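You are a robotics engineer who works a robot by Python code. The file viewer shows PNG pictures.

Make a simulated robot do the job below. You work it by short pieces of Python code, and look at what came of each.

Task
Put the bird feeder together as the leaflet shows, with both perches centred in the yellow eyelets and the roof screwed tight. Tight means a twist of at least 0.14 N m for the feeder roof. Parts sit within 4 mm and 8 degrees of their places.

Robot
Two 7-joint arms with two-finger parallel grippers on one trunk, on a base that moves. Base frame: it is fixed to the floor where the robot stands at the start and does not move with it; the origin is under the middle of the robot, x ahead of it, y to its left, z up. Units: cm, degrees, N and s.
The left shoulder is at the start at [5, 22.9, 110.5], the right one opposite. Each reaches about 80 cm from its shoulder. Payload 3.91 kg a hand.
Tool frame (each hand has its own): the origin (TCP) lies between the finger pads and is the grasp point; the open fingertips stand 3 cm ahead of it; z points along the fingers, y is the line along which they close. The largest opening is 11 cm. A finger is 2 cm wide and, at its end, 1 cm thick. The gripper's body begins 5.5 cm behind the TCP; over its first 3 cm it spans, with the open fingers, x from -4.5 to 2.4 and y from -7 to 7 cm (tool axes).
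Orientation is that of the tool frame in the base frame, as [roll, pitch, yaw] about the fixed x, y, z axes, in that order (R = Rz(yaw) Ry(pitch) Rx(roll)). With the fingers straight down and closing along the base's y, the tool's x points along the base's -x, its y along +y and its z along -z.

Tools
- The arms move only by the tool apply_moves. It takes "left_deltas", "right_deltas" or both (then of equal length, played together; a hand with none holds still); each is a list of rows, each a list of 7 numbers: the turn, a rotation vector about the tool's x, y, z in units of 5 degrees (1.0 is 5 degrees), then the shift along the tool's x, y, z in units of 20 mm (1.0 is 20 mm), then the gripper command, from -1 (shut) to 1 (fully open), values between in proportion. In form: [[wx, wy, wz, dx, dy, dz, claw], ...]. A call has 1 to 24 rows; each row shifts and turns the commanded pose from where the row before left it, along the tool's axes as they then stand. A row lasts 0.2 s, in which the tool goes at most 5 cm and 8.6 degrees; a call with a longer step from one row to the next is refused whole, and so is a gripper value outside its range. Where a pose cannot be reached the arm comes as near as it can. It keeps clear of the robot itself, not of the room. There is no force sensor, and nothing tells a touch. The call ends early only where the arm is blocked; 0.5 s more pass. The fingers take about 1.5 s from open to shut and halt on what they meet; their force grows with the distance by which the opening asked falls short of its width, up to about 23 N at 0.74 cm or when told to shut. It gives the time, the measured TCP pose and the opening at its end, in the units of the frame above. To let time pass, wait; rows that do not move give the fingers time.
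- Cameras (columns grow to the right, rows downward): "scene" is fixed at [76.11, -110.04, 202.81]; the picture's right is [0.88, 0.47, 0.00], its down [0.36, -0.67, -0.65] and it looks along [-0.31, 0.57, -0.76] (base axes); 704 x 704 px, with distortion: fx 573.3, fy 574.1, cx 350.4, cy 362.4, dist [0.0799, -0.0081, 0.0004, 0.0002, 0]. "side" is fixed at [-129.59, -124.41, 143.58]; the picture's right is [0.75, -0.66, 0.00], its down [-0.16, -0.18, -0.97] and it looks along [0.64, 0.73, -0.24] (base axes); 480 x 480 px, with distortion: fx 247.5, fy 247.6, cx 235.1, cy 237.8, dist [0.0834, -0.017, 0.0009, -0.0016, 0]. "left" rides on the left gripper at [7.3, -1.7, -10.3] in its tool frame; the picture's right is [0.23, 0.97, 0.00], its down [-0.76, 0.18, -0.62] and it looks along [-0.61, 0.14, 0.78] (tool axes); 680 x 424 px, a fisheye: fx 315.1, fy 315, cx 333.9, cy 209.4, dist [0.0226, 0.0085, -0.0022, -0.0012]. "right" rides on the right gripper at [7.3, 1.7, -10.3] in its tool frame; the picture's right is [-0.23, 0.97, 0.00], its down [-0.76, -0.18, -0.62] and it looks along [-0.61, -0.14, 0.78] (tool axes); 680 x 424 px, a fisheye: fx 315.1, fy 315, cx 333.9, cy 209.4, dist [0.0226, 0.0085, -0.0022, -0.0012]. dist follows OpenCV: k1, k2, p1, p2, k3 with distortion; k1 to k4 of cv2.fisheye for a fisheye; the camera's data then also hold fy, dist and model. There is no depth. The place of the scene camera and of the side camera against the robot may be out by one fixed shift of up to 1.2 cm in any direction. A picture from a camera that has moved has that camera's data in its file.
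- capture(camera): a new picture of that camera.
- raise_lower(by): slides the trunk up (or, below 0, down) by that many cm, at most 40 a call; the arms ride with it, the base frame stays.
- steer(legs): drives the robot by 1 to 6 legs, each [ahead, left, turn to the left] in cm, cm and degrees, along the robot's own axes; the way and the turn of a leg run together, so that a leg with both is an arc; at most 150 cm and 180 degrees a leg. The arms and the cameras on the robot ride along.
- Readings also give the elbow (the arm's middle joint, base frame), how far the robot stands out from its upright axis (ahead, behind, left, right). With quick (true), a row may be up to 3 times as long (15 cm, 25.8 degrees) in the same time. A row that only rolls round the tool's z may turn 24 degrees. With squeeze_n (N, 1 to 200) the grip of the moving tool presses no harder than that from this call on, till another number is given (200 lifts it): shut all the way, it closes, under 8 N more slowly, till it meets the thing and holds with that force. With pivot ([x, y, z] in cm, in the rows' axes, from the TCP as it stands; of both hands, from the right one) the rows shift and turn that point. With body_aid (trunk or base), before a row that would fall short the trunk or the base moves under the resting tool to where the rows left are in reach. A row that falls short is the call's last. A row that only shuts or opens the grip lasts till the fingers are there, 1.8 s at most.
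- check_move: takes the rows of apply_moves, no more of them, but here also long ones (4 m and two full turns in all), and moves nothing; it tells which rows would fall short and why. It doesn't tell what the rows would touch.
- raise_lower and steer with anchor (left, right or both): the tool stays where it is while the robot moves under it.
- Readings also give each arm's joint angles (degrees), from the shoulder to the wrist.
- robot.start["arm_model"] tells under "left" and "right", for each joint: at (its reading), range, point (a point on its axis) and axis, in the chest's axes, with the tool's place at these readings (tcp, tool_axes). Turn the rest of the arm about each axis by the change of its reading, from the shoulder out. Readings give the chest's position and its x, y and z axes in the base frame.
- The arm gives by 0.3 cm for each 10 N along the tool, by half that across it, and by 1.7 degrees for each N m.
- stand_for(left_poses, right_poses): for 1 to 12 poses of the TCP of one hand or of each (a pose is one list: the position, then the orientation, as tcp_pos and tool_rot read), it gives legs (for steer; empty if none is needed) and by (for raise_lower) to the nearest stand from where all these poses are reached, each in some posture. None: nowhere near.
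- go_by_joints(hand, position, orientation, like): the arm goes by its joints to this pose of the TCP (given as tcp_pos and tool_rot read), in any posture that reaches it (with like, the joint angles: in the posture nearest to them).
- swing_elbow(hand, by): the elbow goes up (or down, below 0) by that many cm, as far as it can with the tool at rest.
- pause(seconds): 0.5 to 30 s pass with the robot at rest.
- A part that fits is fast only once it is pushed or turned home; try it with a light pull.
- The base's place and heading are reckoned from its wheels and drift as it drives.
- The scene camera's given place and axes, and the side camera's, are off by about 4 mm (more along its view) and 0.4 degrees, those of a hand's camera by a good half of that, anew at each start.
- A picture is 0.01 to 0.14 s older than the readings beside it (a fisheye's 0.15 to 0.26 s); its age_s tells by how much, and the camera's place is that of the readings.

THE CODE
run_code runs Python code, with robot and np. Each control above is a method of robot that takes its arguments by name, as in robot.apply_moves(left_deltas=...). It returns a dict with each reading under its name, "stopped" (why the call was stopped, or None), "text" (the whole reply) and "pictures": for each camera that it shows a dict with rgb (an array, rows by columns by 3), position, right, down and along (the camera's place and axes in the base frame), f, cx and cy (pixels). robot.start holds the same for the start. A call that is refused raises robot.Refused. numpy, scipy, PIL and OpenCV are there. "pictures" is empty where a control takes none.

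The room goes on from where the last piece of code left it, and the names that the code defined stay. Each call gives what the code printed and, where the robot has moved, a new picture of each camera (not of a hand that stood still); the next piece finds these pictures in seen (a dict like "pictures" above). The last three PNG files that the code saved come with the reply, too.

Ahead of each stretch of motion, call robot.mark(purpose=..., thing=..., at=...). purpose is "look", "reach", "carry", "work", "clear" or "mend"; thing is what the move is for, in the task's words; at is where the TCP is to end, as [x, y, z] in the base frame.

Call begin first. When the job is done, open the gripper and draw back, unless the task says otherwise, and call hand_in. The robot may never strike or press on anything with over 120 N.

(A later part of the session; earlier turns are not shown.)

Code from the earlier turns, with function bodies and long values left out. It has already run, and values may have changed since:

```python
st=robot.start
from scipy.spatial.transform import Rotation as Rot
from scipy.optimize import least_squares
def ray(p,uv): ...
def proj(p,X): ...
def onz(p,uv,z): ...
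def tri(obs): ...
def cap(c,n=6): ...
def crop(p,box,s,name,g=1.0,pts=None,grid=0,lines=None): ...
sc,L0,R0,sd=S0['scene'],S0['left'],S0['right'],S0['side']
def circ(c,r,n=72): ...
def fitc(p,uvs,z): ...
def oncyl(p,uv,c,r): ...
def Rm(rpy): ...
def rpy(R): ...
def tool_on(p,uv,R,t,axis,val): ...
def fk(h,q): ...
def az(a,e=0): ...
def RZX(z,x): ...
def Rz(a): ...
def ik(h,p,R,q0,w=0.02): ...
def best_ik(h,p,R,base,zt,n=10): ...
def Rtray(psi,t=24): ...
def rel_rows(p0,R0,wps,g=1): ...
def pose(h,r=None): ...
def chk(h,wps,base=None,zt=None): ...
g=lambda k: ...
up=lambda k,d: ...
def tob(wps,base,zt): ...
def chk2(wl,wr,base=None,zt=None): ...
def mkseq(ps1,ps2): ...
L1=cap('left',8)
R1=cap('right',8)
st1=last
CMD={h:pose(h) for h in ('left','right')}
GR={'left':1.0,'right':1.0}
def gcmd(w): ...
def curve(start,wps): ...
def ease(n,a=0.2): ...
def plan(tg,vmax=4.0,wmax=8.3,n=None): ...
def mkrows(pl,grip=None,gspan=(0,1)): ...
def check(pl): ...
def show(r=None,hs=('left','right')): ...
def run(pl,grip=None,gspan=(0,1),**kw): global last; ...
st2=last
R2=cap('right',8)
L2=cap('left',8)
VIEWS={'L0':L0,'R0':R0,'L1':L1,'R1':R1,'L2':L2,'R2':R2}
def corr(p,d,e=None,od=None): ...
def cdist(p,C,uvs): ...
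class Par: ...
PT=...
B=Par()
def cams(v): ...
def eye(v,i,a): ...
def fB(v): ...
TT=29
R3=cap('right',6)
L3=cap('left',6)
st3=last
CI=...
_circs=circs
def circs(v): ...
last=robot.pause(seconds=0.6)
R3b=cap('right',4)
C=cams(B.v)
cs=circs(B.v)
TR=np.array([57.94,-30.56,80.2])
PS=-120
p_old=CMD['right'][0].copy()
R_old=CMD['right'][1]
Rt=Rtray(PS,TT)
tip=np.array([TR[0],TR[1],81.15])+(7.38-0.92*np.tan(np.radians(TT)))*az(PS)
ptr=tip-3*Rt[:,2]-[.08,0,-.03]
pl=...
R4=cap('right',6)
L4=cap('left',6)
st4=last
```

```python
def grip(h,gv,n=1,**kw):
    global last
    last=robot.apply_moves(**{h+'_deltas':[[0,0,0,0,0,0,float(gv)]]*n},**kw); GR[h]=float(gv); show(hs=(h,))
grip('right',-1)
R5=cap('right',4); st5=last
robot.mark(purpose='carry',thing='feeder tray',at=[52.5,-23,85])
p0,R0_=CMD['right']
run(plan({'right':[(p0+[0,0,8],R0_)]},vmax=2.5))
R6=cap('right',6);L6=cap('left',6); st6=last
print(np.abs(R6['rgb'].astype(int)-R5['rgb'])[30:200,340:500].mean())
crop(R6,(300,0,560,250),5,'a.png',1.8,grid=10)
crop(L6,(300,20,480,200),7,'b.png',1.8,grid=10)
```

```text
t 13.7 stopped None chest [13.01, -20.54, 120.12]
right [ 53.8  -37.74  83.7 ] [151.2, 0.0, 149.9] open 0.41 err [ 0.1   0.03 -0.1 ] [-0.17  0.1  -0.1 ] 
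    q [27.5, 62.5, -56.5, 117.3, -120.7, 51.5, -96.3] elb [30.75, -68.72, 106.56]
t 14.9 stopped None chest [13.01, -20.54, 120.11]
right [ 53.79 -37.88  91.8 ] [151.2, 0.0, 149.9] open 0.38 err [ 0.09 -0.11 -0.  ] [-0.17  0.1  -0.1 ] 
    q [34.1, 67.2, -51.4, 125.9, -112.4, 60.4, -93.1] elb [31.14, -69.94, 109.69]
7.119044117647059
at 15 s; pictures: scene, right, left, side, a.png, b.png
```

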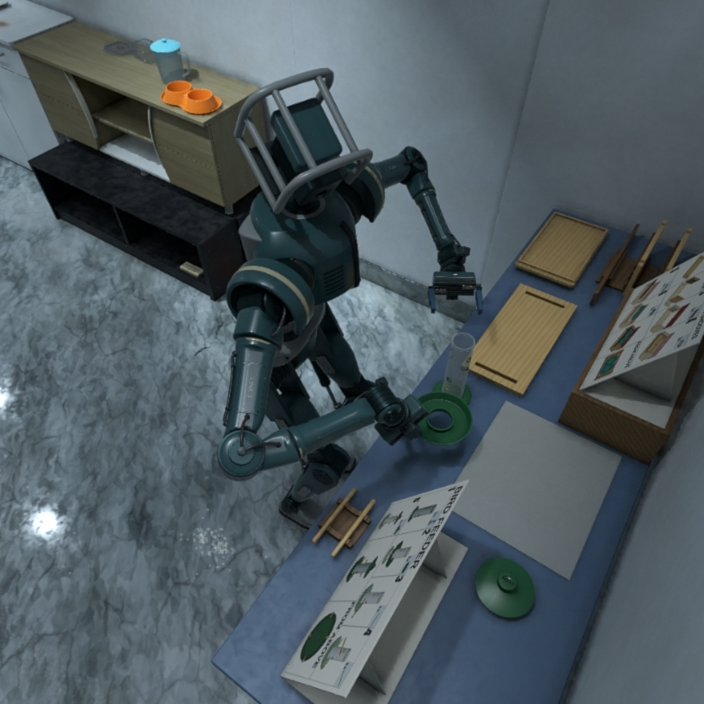

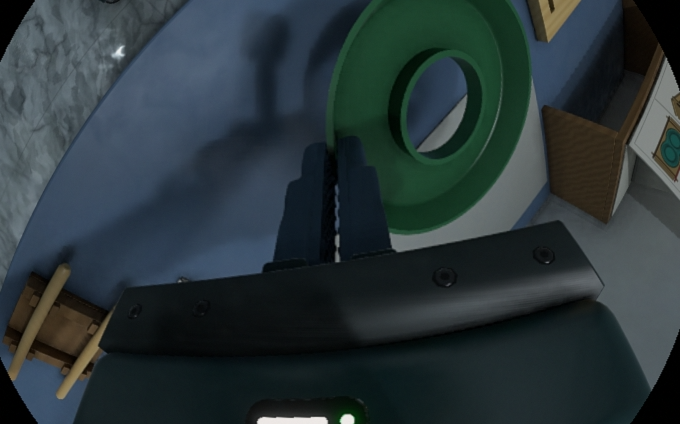

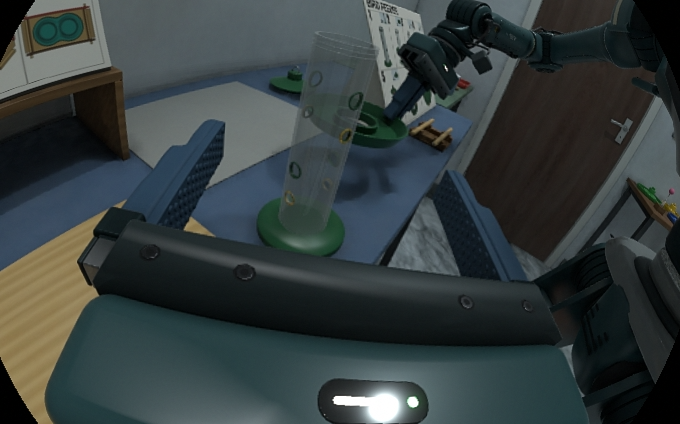

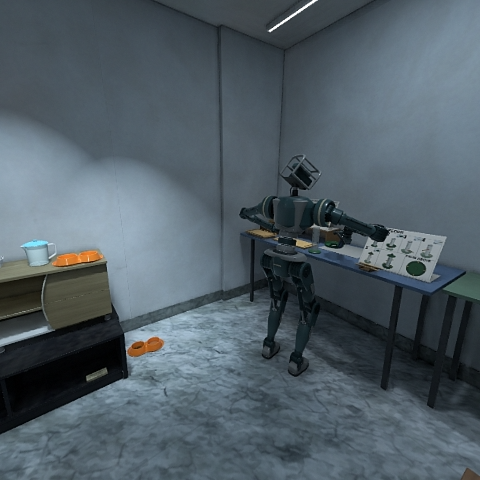

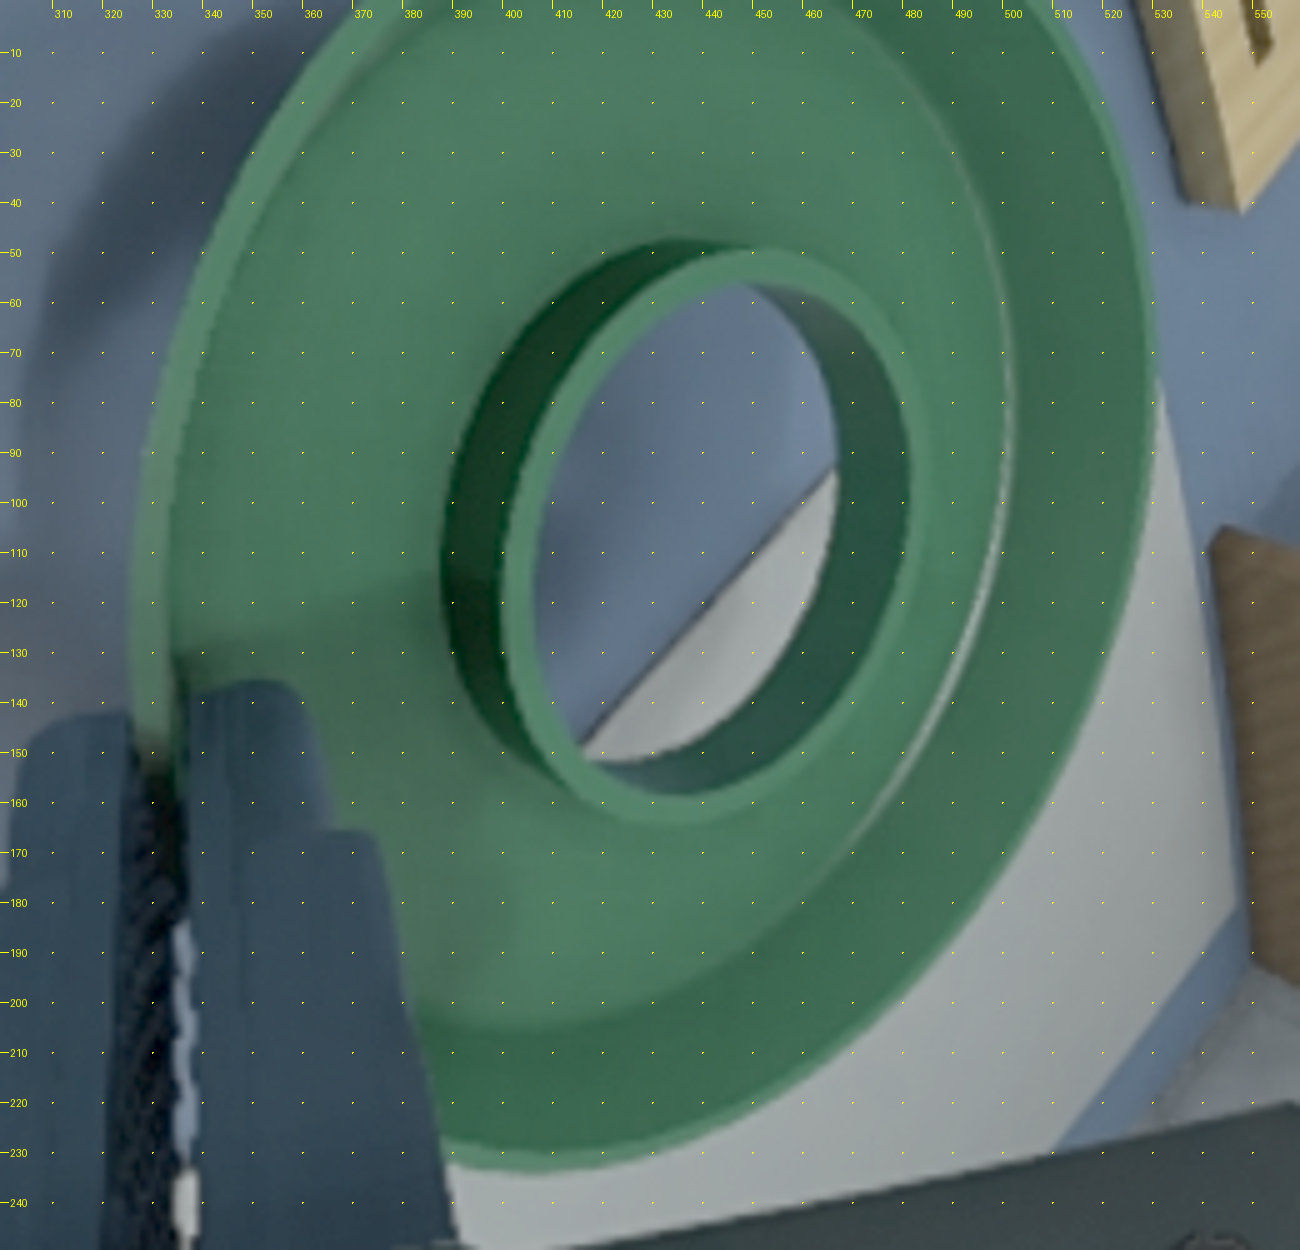

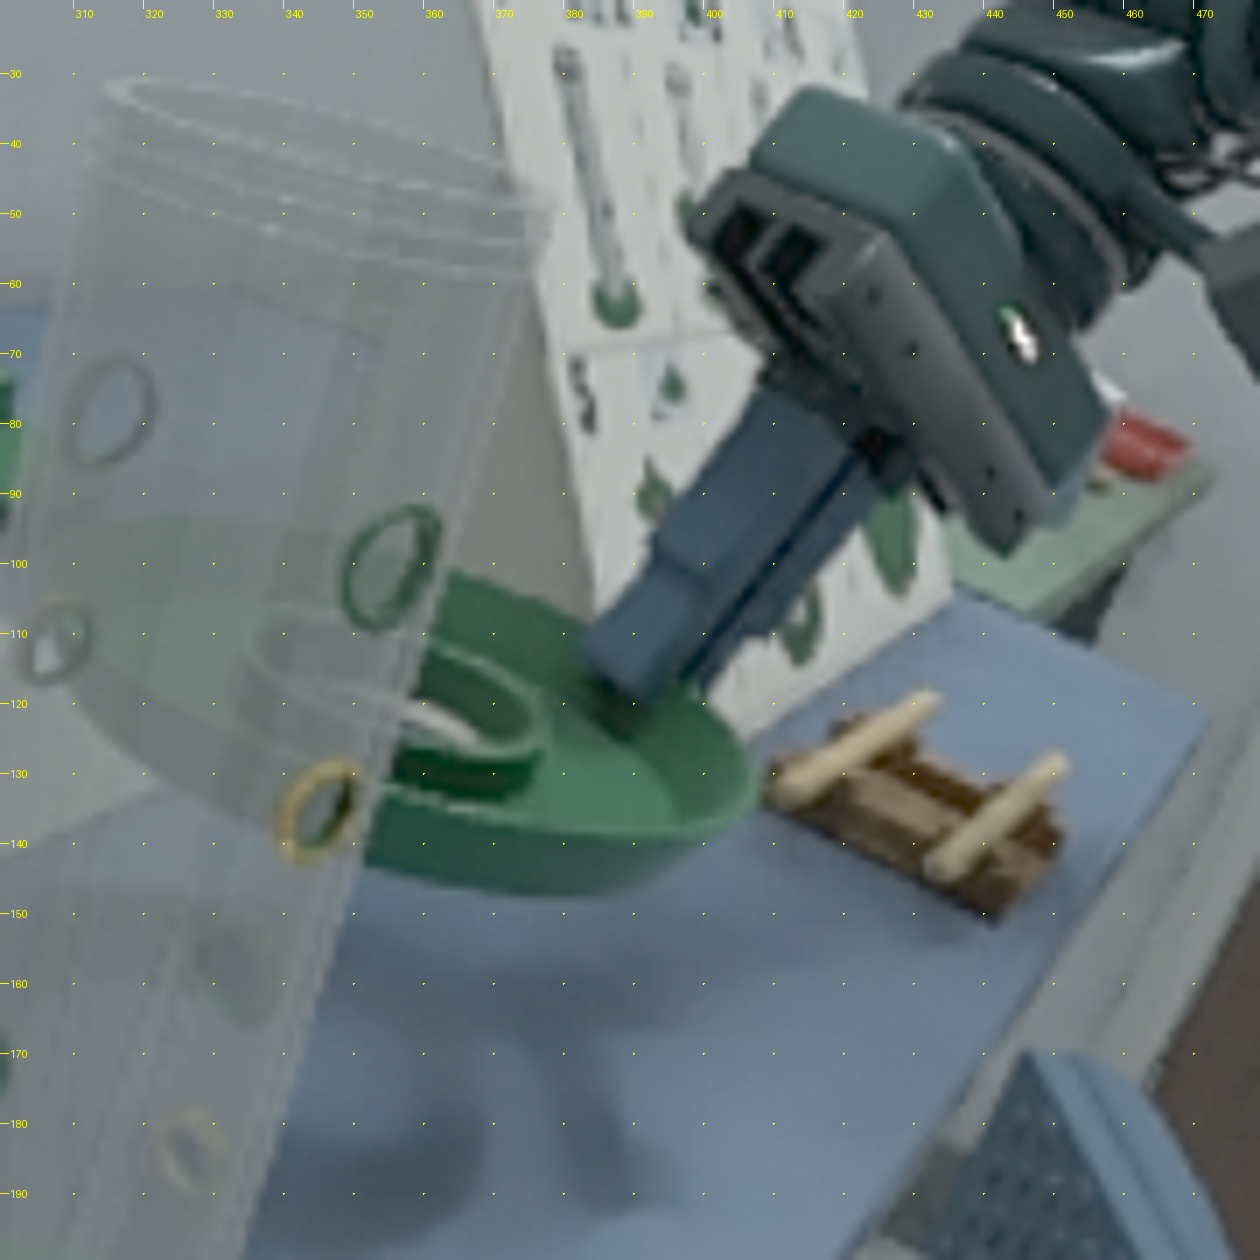

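```python
from scipy.ndimage import map_coordinates, gaussian_filter
def samp(img,uv):
    return np.stack([map_coordinates(img[...,c],[uv[...,1],uv[...,0]],order=1,mode='nearest') for c in range(3)],-1)
def snap(p,uvs,C3,w=2.0):
    # move hand-picked points to the strongest edge across the projected curve
    img=gaussian_filter(p['rgb'].astype(float),(0.6,0.6,0)); P2=proj(p,C3); out=[]
    for uv in np.array(uvs,float):
        i=np.linalg.norm(P2[:-1]-uv,axis=1).argmin(); t=P2[i+1]-P2[i-1 if i else -2]; t/=np.linalg.norm(t); n=np.array([-t[1],t[0]])
        s=np.arange(-w-.5,w+.51,.1); G=uv+s[:,None,None]*n+np.array([-1,0,1.])[None,:,None]*t
        v=samp(img,G).mean(1); g=np.linalg.norm(v[10:]-v[:-10],axis=1); ss=s[5:-5]
        k=g>0.75*g.max(); j=g.argmax(); k&=np.abs(ss-ss[j])<1
        out.append(uv+n*np.average(ss[k],weights=g[k]-.74*g.max()))
    return np.array(out)
VIEWS['R4']=R4; B.add('e_R4',np.zeros(6),[.04]*3+[.06]*3)
CI+=[('R4','rimC',[(353,24),(338,56),(329,85),(326.5,112),(328.5,140),(410,229),(430,225),(455,212),(480,189),(500,161),(515,126),(522.5,75),(520,45),(513,24)]),
('R4','colC',[(403.7,110),(407,90),(416,71),(430,58),(446,54.5),(461,59.5),(472,74),(475.7,95),(472,118),(462,138),(448,150.5),(432,154.5),(417,149),(407,133)]),
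('R4','colC0',[(448,58),(457,69),(461,90),(458,113),(449,132),(437,143.5),(425,147.5)])]
C=cams(B.v);cs=circs(B.v)
CI=[(w,k,(snap(C[w],uvs,circ(*cs[k],n=120),1.5) if (k[:3] in('rim','col') and not(w=='L2' and k=='rimC')) else uvs)) for w,k,uvs in CI]
PT['board']['R6']=(548,42); VIEWS['R6']=R6; B.add('e_R6',np.zeros(6),[.04]*3+[.06]*3)
B.solve(fB);B.rep()
def circ3(c,n,r,N=120):
    n=n/np.linalg.norm(n); a=np.cross(n,[0,1,0.]) if abs(n[1])<.9 else np.cross(n,[1,0,0.]); a/=np.linalg.norm(a); b=np.cross(n,a); t=np.linspace(0,2*np.pi,N+1)
    return np.array(c)+r*(np.outer(np.cos(t),a)+np.outer(np.sin(t),b))
def cc(p,h): return corr(p,B.v['c'+h])
def fit_tray(obs,x0):
    v=B.v; z0=v['col'][2]
    geo={'rim':(v['rim'][0]-z0,v['rim'][1]),'col':(v['col'][0]-z0,v['col'][1]),'col0':(0,v['col'][1]),'fl':(v['fl'][0]-z0,v['fl'][1])}
    def cr(x,k): n=np.array([x[3],x[4],1.]);n/=np.linalg.norm(n); return circ3(x[:3]+n*geo[k][0],n,geo[k][1])
    f=lambda x:np.concatenate([cdist(p,cr(x,k),uv) for p,k,uv in obs])
    r=least_squares(f,x0,loss='soft_l1')
    obs=[(p,k,snap(p,uv,cr(r.x,k),1.5)) for p,k,uv in obs]
    r=least_squares(f,r.x,loss='soft_l1',f_scale=.5)
    print('tray',np.round(r.x[:3],2),'tilt',np.round(np.degrees(r.x[3:]),2),'rms',np.round(np.std(r.fun),2)); return r.x
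obs6=[(cc(R6,'R'),'rim',[(366,4),(350,28),(337,57),(328,92),(325.3,120),(392,233),(410,234),(435,227),(460,212.5),(485,189),(506,160),(522,122),(531,75),(527.5,40),(515,8)]),
(cc(R6,'R'),'col',[(406,118),(409,97),(418,77),(432,62),(450,56),(466,61),(477,74),(481.7,95),(478,120),(468,140),(453,154),(436,158.7),(420,154),(409,138)]),
(cc(R6,'R'),'col0',[(453,59),(463,71),(467,90),(464,114),(455,134),(442,147),(427,151.7)])]
x6=fit_tray(obs6,[58,-30.6,88.6,0,0])
x6b=fit_tray(obs6+[(cc(L6,'L'),'rim',[(365,101),(378,106.5),(402,120),(407.3,129),(404,136)])],x6)
```

```text
cL [-0.06 -0.17 -0.15 -0.16  0.13 -0.02] +- [0.12 0.07 0.16 0.1  0.09 0.1 ]
cR [-0.03 -0.08  0.54 -0.01  0.05 -0.07] +- [0.09 0.09 0.16 0.09 0.1  0.1 ]
od [0.05 0.21 0.12] +- [0.15 0.18 0.18]
matA [ 65.62 -46.17  80.27] +- [0.14 0.11 0.15]
matB [ 69.13 -10.62  80.52] +- [0.25 0.18 0.35]
board [72.46 -7.9  82.19] +- [0.21 0.18 0.22]
leaf [ 55.52 -51.21  80.57] +- [0.13 0.12 0.16]
tube [ 55.85 -15.39  69.91   2.66] +- [0.12 0.08 0.46 0.02]
ez [85.73 89.06 93.64 97.  ] +- [0.14 0.13 0.12 0.12]
top [101.55   2.67] +- [0.12 0.02]
trA [ 56.82 -39.27] +- [0.12 0.09]
trB [ 57.55 -33.44] +- [0.12 0.09]
rim [82.08  7.46] +- [0.12 0.02]
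fl [80.46  6.39] +- [0.13 0.02]
col [81.5   2.88 80.31] +- [0.12 0.01 0.13]
trC [ 57.83 -30.44] +- [0.12 0.09]
{'matAL0': 1.7, 'matAL1': 1.5, 'matAR1': 0.4, 'matAR2': 0.8, 'matAL2': 0.8, 'matBR1': 0.3, 'matBL1': 0.2, 'boardR1': 0.6, 'boardL1': 0.5, 'boardR6': 0.7, 'leafL0': 0.3, 'leafR0': 0.1, 'leafR1': 0.7, 'leafR2': 0.4, 'leafL2': 0.6, 'eyR10180': 0.4, 'eyL10180': 0.9, 'eyL20180': 1.7, 'eyL200': 0.8, 'eyR11180': 0.1, 'eyL11180': 0.4, 'eyL210': 0.3, 'eyR110': 0.4, 'eyL2290': 0.7, 'eyL1290': 0.4, 'eyL0290': 0.4, 'eyL22270': 0.7, 'eyL2390': 0.5, 'eyL1390': 0.7, 'eyR1390': 0.6, 'eyL23270': 1.6, 'eyR13270': 0.2, 'topL1': 1.0, 'topR1': 0.9, 'topL2': 0.6, 'rimAR1': 1.6, 'rimAL1': 0.8, 'flAR1': 0.8, 'flAL1': 0.5, 'rimAL0': 1.0, 'rimAR0': 0.7, 'rimBR2': 1.1, 'flBR2': 0.8, 'colBR2': 0.6, 'colB0R2': 0.2, 'rimBL2': 0.5, 'flBL2': 1.5, 'rimCR3': 0.7, 'flCR3': 1.3, 'colCR3': 0.5, 'colC0R3': 0.7, 'rimCL2': 0.3, 'rimCR4': 0.6, 'colCR4': 0.4, 'colC0R4': 0.4}
tray [ 57.72 -30.79  88.75] tilt [-0.58 -1.86] rms 0.41
tray [ 57.78 -30.76  88.69] tilt [-0.97 -2.07] rms 0.9
at 15 s; pictures: none, as the robot has not moved
```

```python
def align(a,b):
    a=a/np.linalg.norm(a);b=b/np.linalg.norm(b); v=np.cross(a,b); s=np.linalg.norm(v)
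    return Rot.from_rotvec(v/max(s,1e-12)*np.arctan2(s,a@b)).as_matrix()
pm,Rmm=pose('right',st6)
xt=(x6+x6b)/2
c_t=Rmm.T@(xt[:3]-pm); n_w=np.array([xt[3],xt[4],1.]); n_t=Rmm.T@n_w/np.linalg.norm(n_w)
Rlev=align(n_w,np.array([0,0,1.]))@Rmm
TU=np.array([*B.v['tube'][:2],80.2])
W=lambda c:(np.array(c)-Rlev@c_t,Rlev)
pl=plan({'right':[W([57.5,-29.7,100.3]),W([56.8,-25,104]),W([TU[0]-.1,TU[1],102.9])]},vmax=3.2)
print(len(pl['right']),check(pl),c_t)
run(pl)
R7=cap('right',6);L7=cap('left',6); st7=last
crop(R7,(320,0,560,250),5,'a.png',1.8,grid=10)
crop(L7,(250,0,460,110),6,'b.png',1.8,grid=10)
```

```text
11 every row is in reach [0.13831659 5.64315757 6.62115202]
t 17.5 stopped None chest [13.02, -20.52, 120.12]
right [ 51.96 -22.41 106.18] [153.3, 0.1, 149.7] open 0.38 err [ 0.12 -0.03 -0.1 ] [ 0.1   0.19 -0.21] 
    q [64.6, 34.0, -56.1, 127.4, -110.0, 93.9, -62.5] elb [46.31, -56.53, 109.67]
at 17 s; pictures: scene, right, side, a.png, b.png
```

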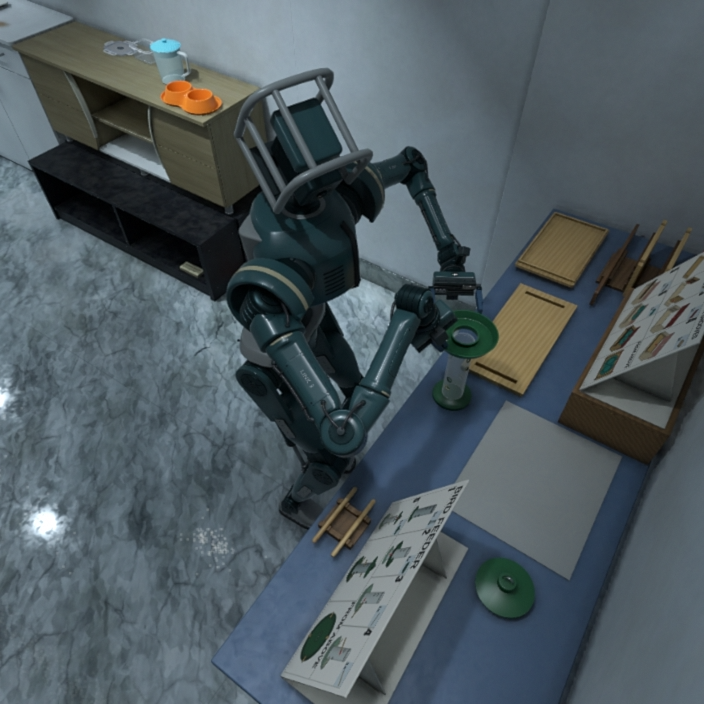

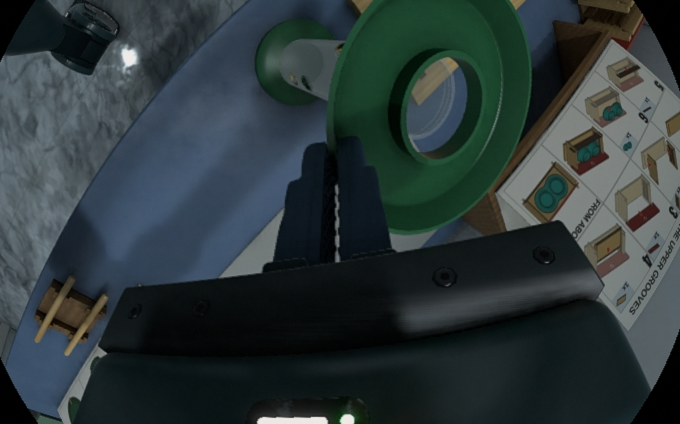

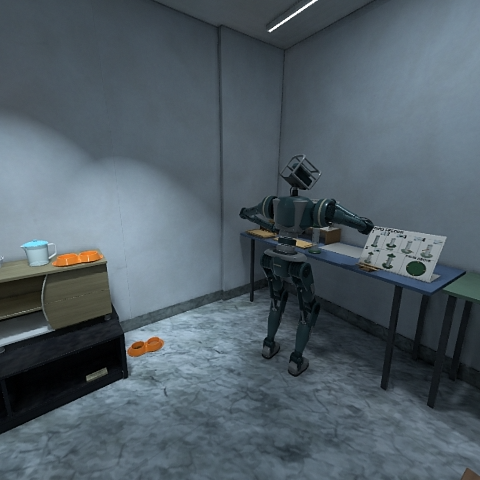

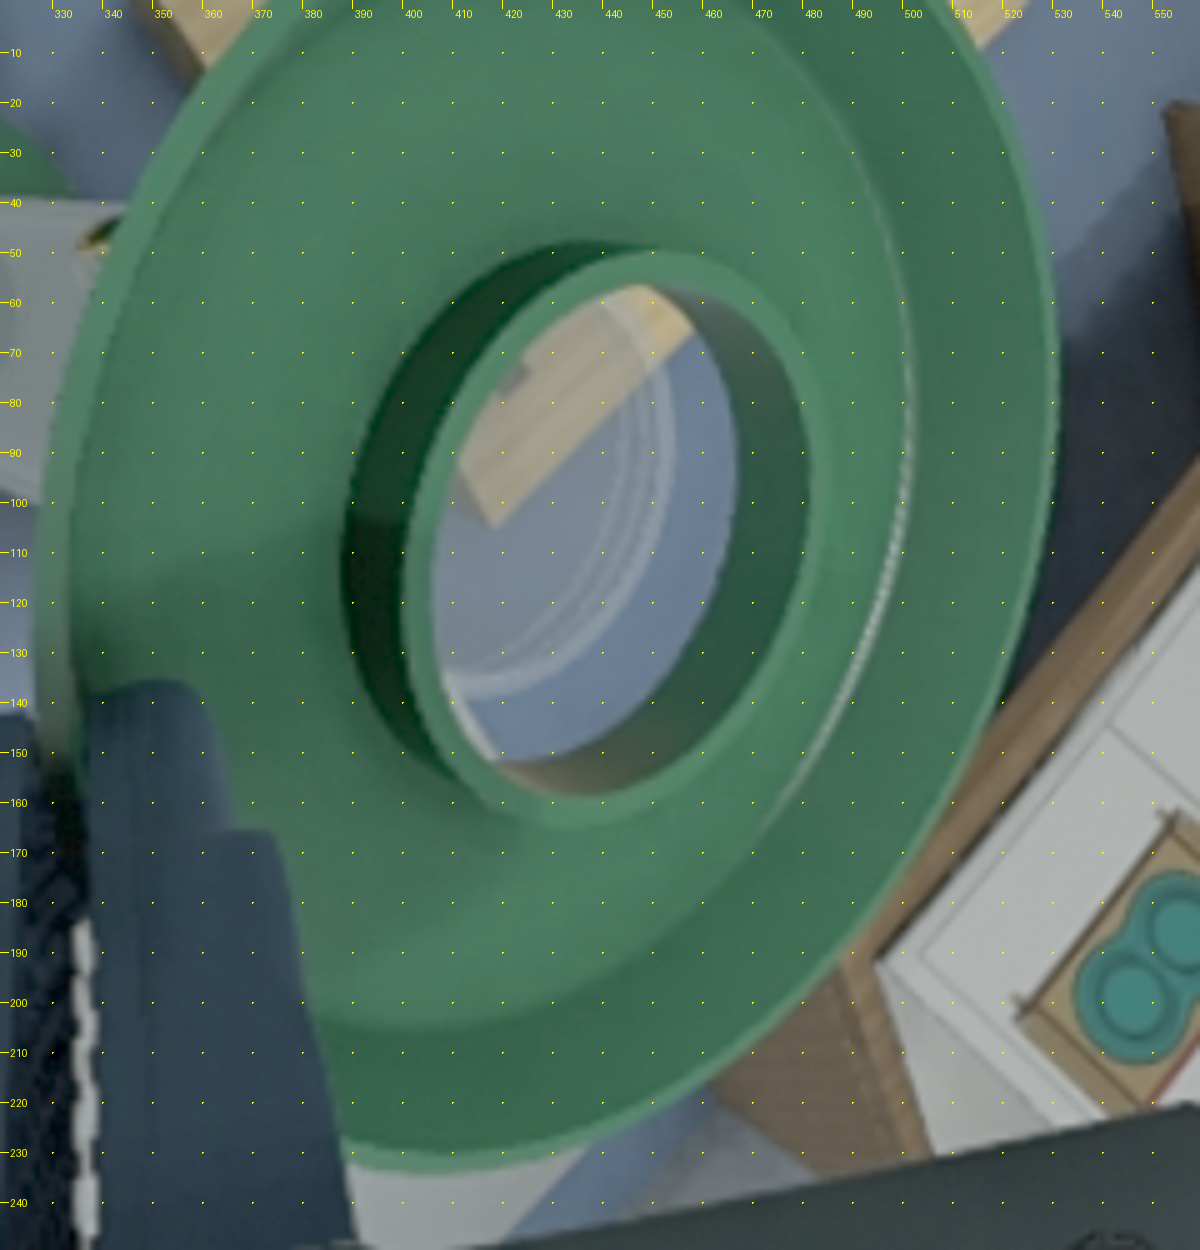

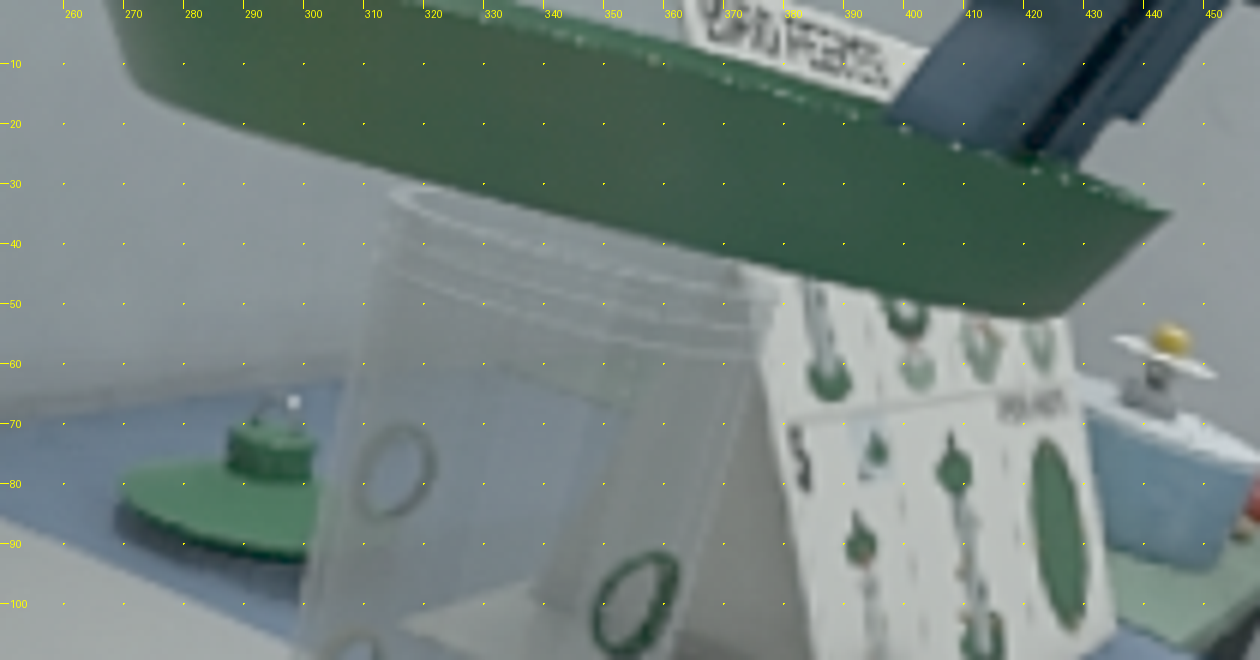

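```python
top7=[(442,61),(448,68),(451.5,77),(452.7,88),(451,102),(446,115),(438,126),(428,133.5),(417,137),(410,136.3)]
cR7=cc(R7,'R'); cL7=cc(L7,'L')
print('tube top from R7',fitc(cR7,top7,101.55),fitc(cR7,top7,101.75))
X=onz(cR7,top7,101.55); print('fixed r',least_squares(lambda q:np.hypot(*(X[:,:2]-q).T)-2.67,TU[:2]).x)
print('board',np.round(proj(cR7,B.v['board']),1),'seen 418.5,105')
obs7=[(cR7,k,uv) for _,k,uv in obs6]
x7=fit_tray(obs7,[55.85,-15.4,102.9,0,0])
n=np.array([x7[3],x7[4],1])
crop(L7,(250,0,460,110),6,'b.png',1.8,lines=[proj(cL7,circ3(x7[:3]-.05*n,n,6.5)),proj(cL7,circ3(x7[:3]+1.77*n,n,7.46)),proj(cL7,circ((*TU[:2],101.55),2.67))])
crop(R7,(240,10,480,170),5,'a.png',1.8,lines=[proj(cR7,circ((*TU[:2],101.55),2.67)),proj(cR7,circ((*TU[:2],80.4),5.25))])
```

```text
tube top from R7 (array([ 56.07, -14.85,   2.58]), np.float64(0.01)) (array([ 55.91, -14.95,   2.54]), np.float64(0.01))
fixed r [ 55.95929454 -14.89810246]
board [[416.2 108.8]] seen 418.5,105
tray [ 55.96 -15.2  102.79] tilt [ 0.41 -0.11] rms 0.7
at 17 s; pictures: b.png, a.png
```

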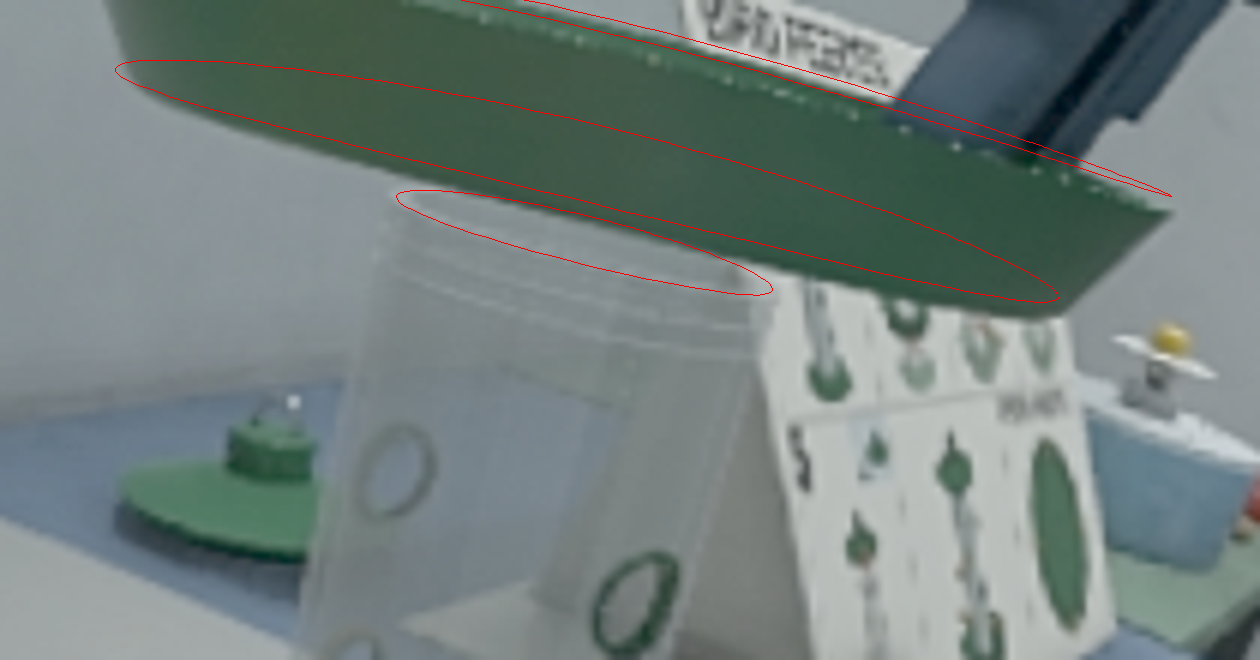

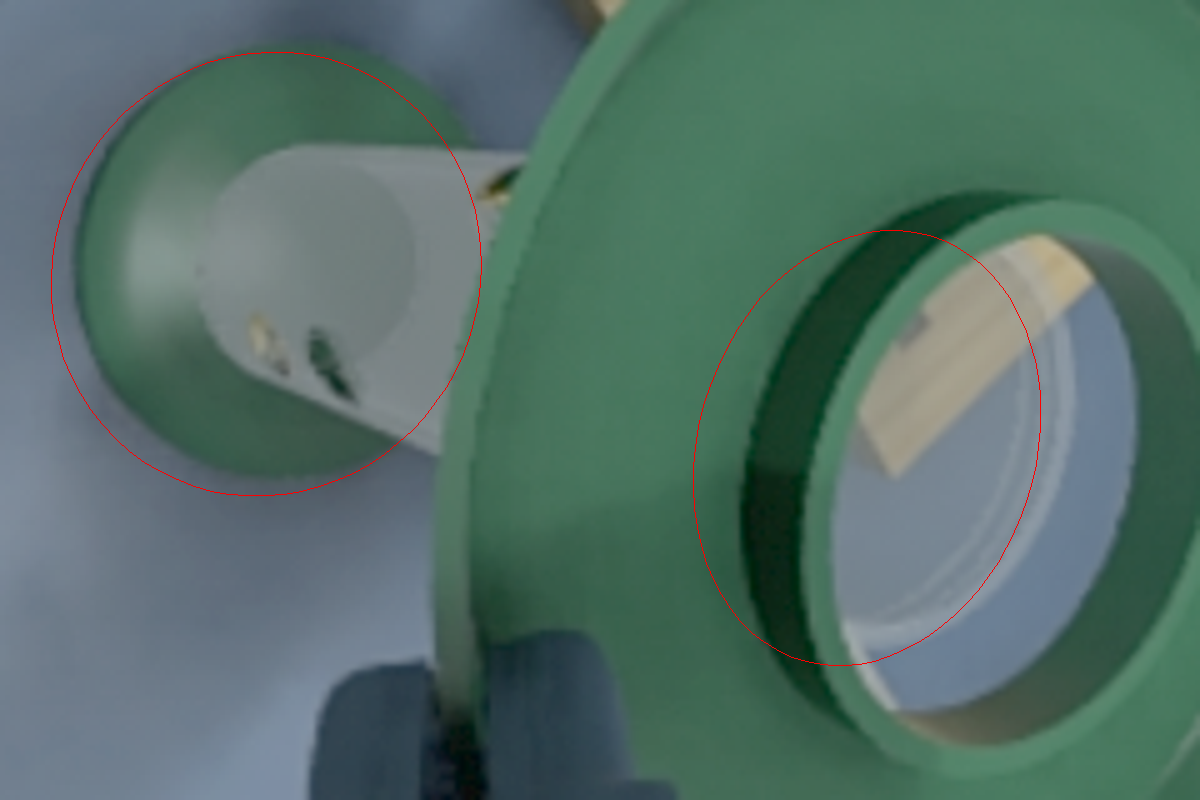

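```python
last=robot.pause(seconds=0.5); show()
R8=cap('right',6);L8=cap('left',6); st8=last
print(R8['age_s'],R7['position'],R8['position'])
cR8=cc(R8,'R'); cL8=cc(L8,'L')
crop(L8,(250,0,460,110),6,'b.png',1.8,lines=[proj(cL8,circ3(x7[:3]-.05*n,n,6.5)),proj(cL8,circ3(x7[:3]+1.77*n,n,7.46)),proj(cL8,circ((*TU[:2],101.55),2.67))])
crop(R8,(240,10,480,170),5,'a.png',1.8,lines=[proj(cR8,circ((*TU[:2],101.55),2.67)),proj(cR8,circ((*TU[:2],80.4),5.25))],grid=10)
```

```text
t 18.0 stopped None chest [13.01, -20.54, 120.12]
left [48.56 -0.14 97.48] [-48.7, -89.9, 164.8] open 11.0 err [ 0.11 -0.12 -0.02] [-0.03 -0.1   0.1 ] 
    q [27.8, 74.6, -66.3, 115.1, 12.1, 35.2, -138.9] elb [18.5, 32.49, 111.61]
right [ 51.94 -22.44 106.18] [153.3, 0.1, 149.8] open 0.38 err [ 0.1  -0.06 -0.1 ] [ 0.1   0.19 -0.11] 
    q [64.5, 34.1, -56.0, 127.5, -110.0, 93.8, -62.6] elb [46.05, -56.56, 109.89]
0.164 [ 44.12 -21.38 116.24] [ 44.01 -21.56 116.32]
at 18 s; pictures: scene, left, side, b.png, a.png
```

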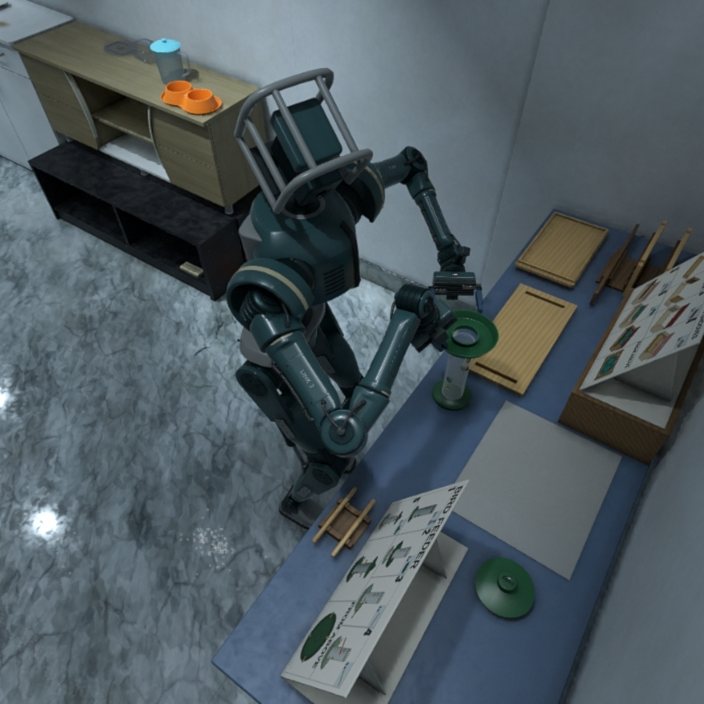

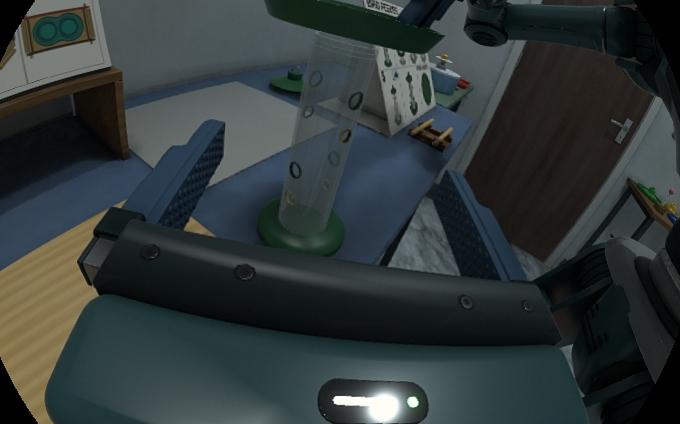

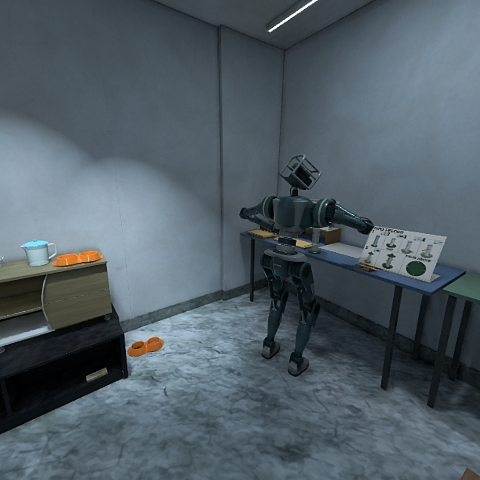

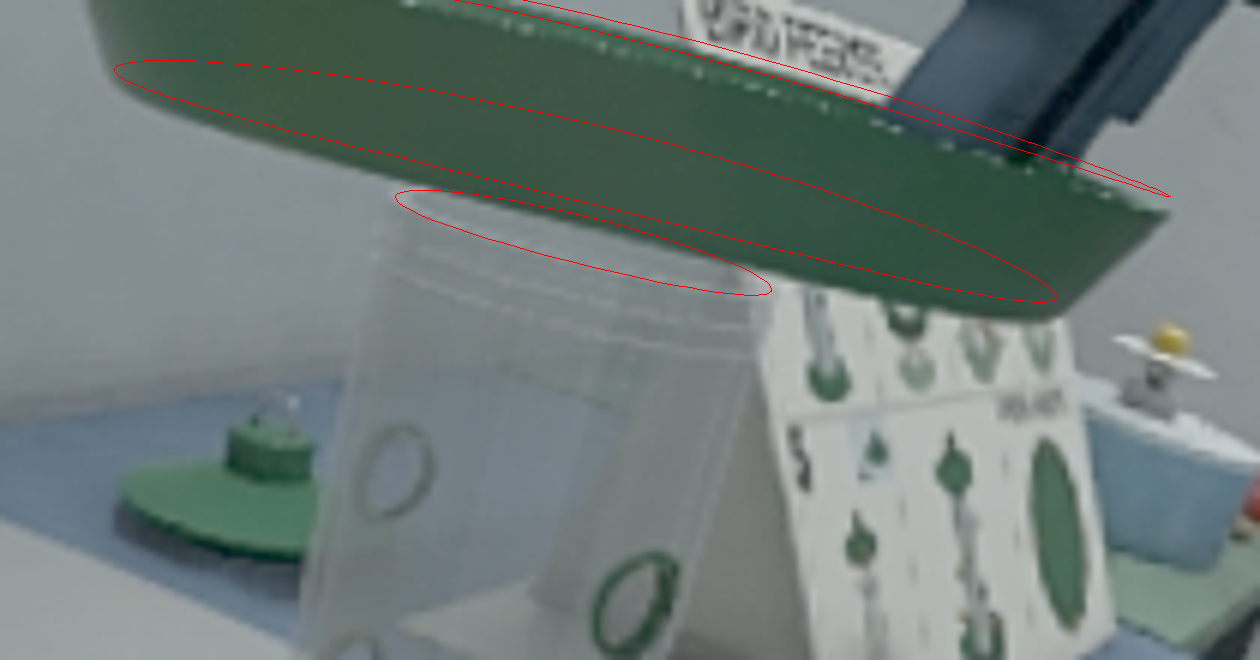

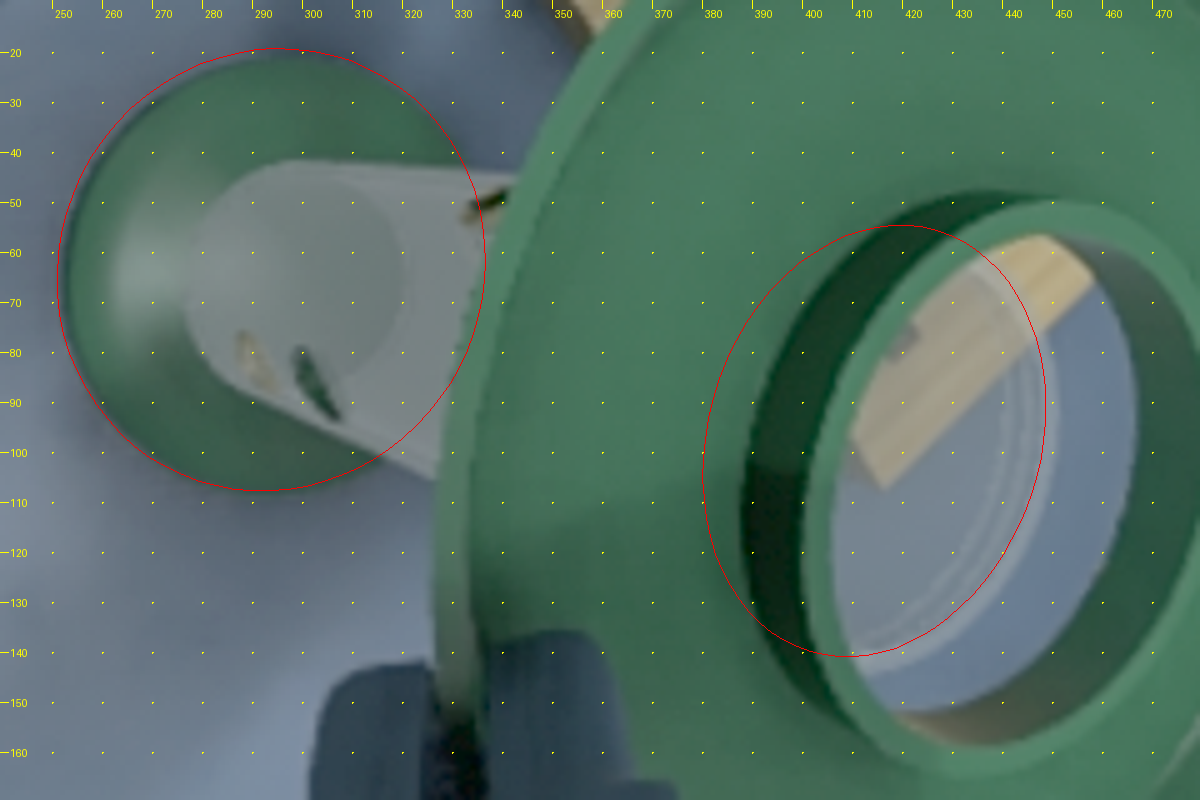

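```python
def mount(p,r,h):
    t,R=pose(h,r); M=np.array([p['right'],p['down'],p['along']]).T
    return R.T@(p['position']-t),R.T@M
ms={}
for nm,p,r,h in [('R0',R0,st,'right'),('R1',R1,st1,'right'),('R2',R2,st2,'right'),('R3',R3,st3,'right'),('R4',R4,st4,'right'),('R5',R5,st5,'right'),('R6',R6,st6,'right'),('R7',R7,st7,'right'),('R8',R8,st8,'right'),('L0',L0,st,'left'),('L1',L1,st1,'left'),('L2',L2,st2,'left'),('L3',L3,st3,'left'),('L6',L6,st6,'left'),('L8',L8,st8,'left')]:
    a,b=mount(p,r,h); ms[nm]=(a,b); print(nm,np.round(a,2),np.round(np.degrees(Rot.from_matrix(ms[nm[0]+'0'][1].T@b).as_rotvec()),2),p['age_s'])
for i in range(3):
    q=robot.capture(camera='right')['pictures']['right']; print(q['position'],q['along'],q['age_s'])
print(np.abs(R3b['rgb'].astype(int)-R3['rgb'])[0:200,360:550].mean())
crop(R8,(20,255,130,370),9,'a.png',1.6,grid=10)
crop(R8,(395,45,475,160),9,'b.png',1.3,grid=10)
crop(L8,(270,20,390,220),6,'c.png',1.5,grid=10)
```

```text
R0 [  7.24   1.7  -10.3 ] [-0.  0.  0.] 0.165
R1 [  7.33   1.72 -10.28] [-0.11 -0.31  0.09] 0.18
R2 [  7.39   1.68 -10.46] [ 0.03 -0.15  0.18] 0.176
R3 [  7.24   1.69 -10.47] [ 0.03 -0.31  0.08] 0.172
R4 [  7.3    1.72 -10.49] [ 0.04 -0.12  0.05] 0.188
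R5 [  7.31   1.71 -10.49] [ 0.02 -0.08  0.2 ] 0.172
R6 [  7.22   1.59 -10.51] [-0.02 -0.22  0.26] 0.171
R7 [  7.27   1.79 -10.38] [-0.03 -0.13  0.17] 0.187
R8 [  7.28   1.68 -10.52] [-0.12 -0.09  0.24] 0.164
L0 [  7.36  -1.84 -10.27] [-0. -0. -0.] 0.18
L1 [  7.24  -1.73 -10.37] [ 0.01 -0.13 -0.04] 0.195
L2 [  7.29  -1.67 -10.36] [ 0.03 -0.12 -0.11] 0.191
L3 [  7.33  -1.7  -10.33] [-0.    0.01 -0.11] 0.187
L6 [  7.3   -1.7  -10.34] [0.1  0.02 0.09] 0.186
L8 [  7.34  -1.72 -10.32] [-0.09  0.13 -0.12] 0.179
[ 44.01 -21.56 116.32] [ 0.641  -0.1117 -0.7594] 0.164
[ 44.01 -21.56 116.32] [ 0.641  -0.1117 -0.7594] 0.164
[ 44.01 -21.56 116.32] [ 0.641  -0.1117 -0.7594] 0.164
1.8608157894736843
at 18 s; pictures: a.png, b.png, c.png
```

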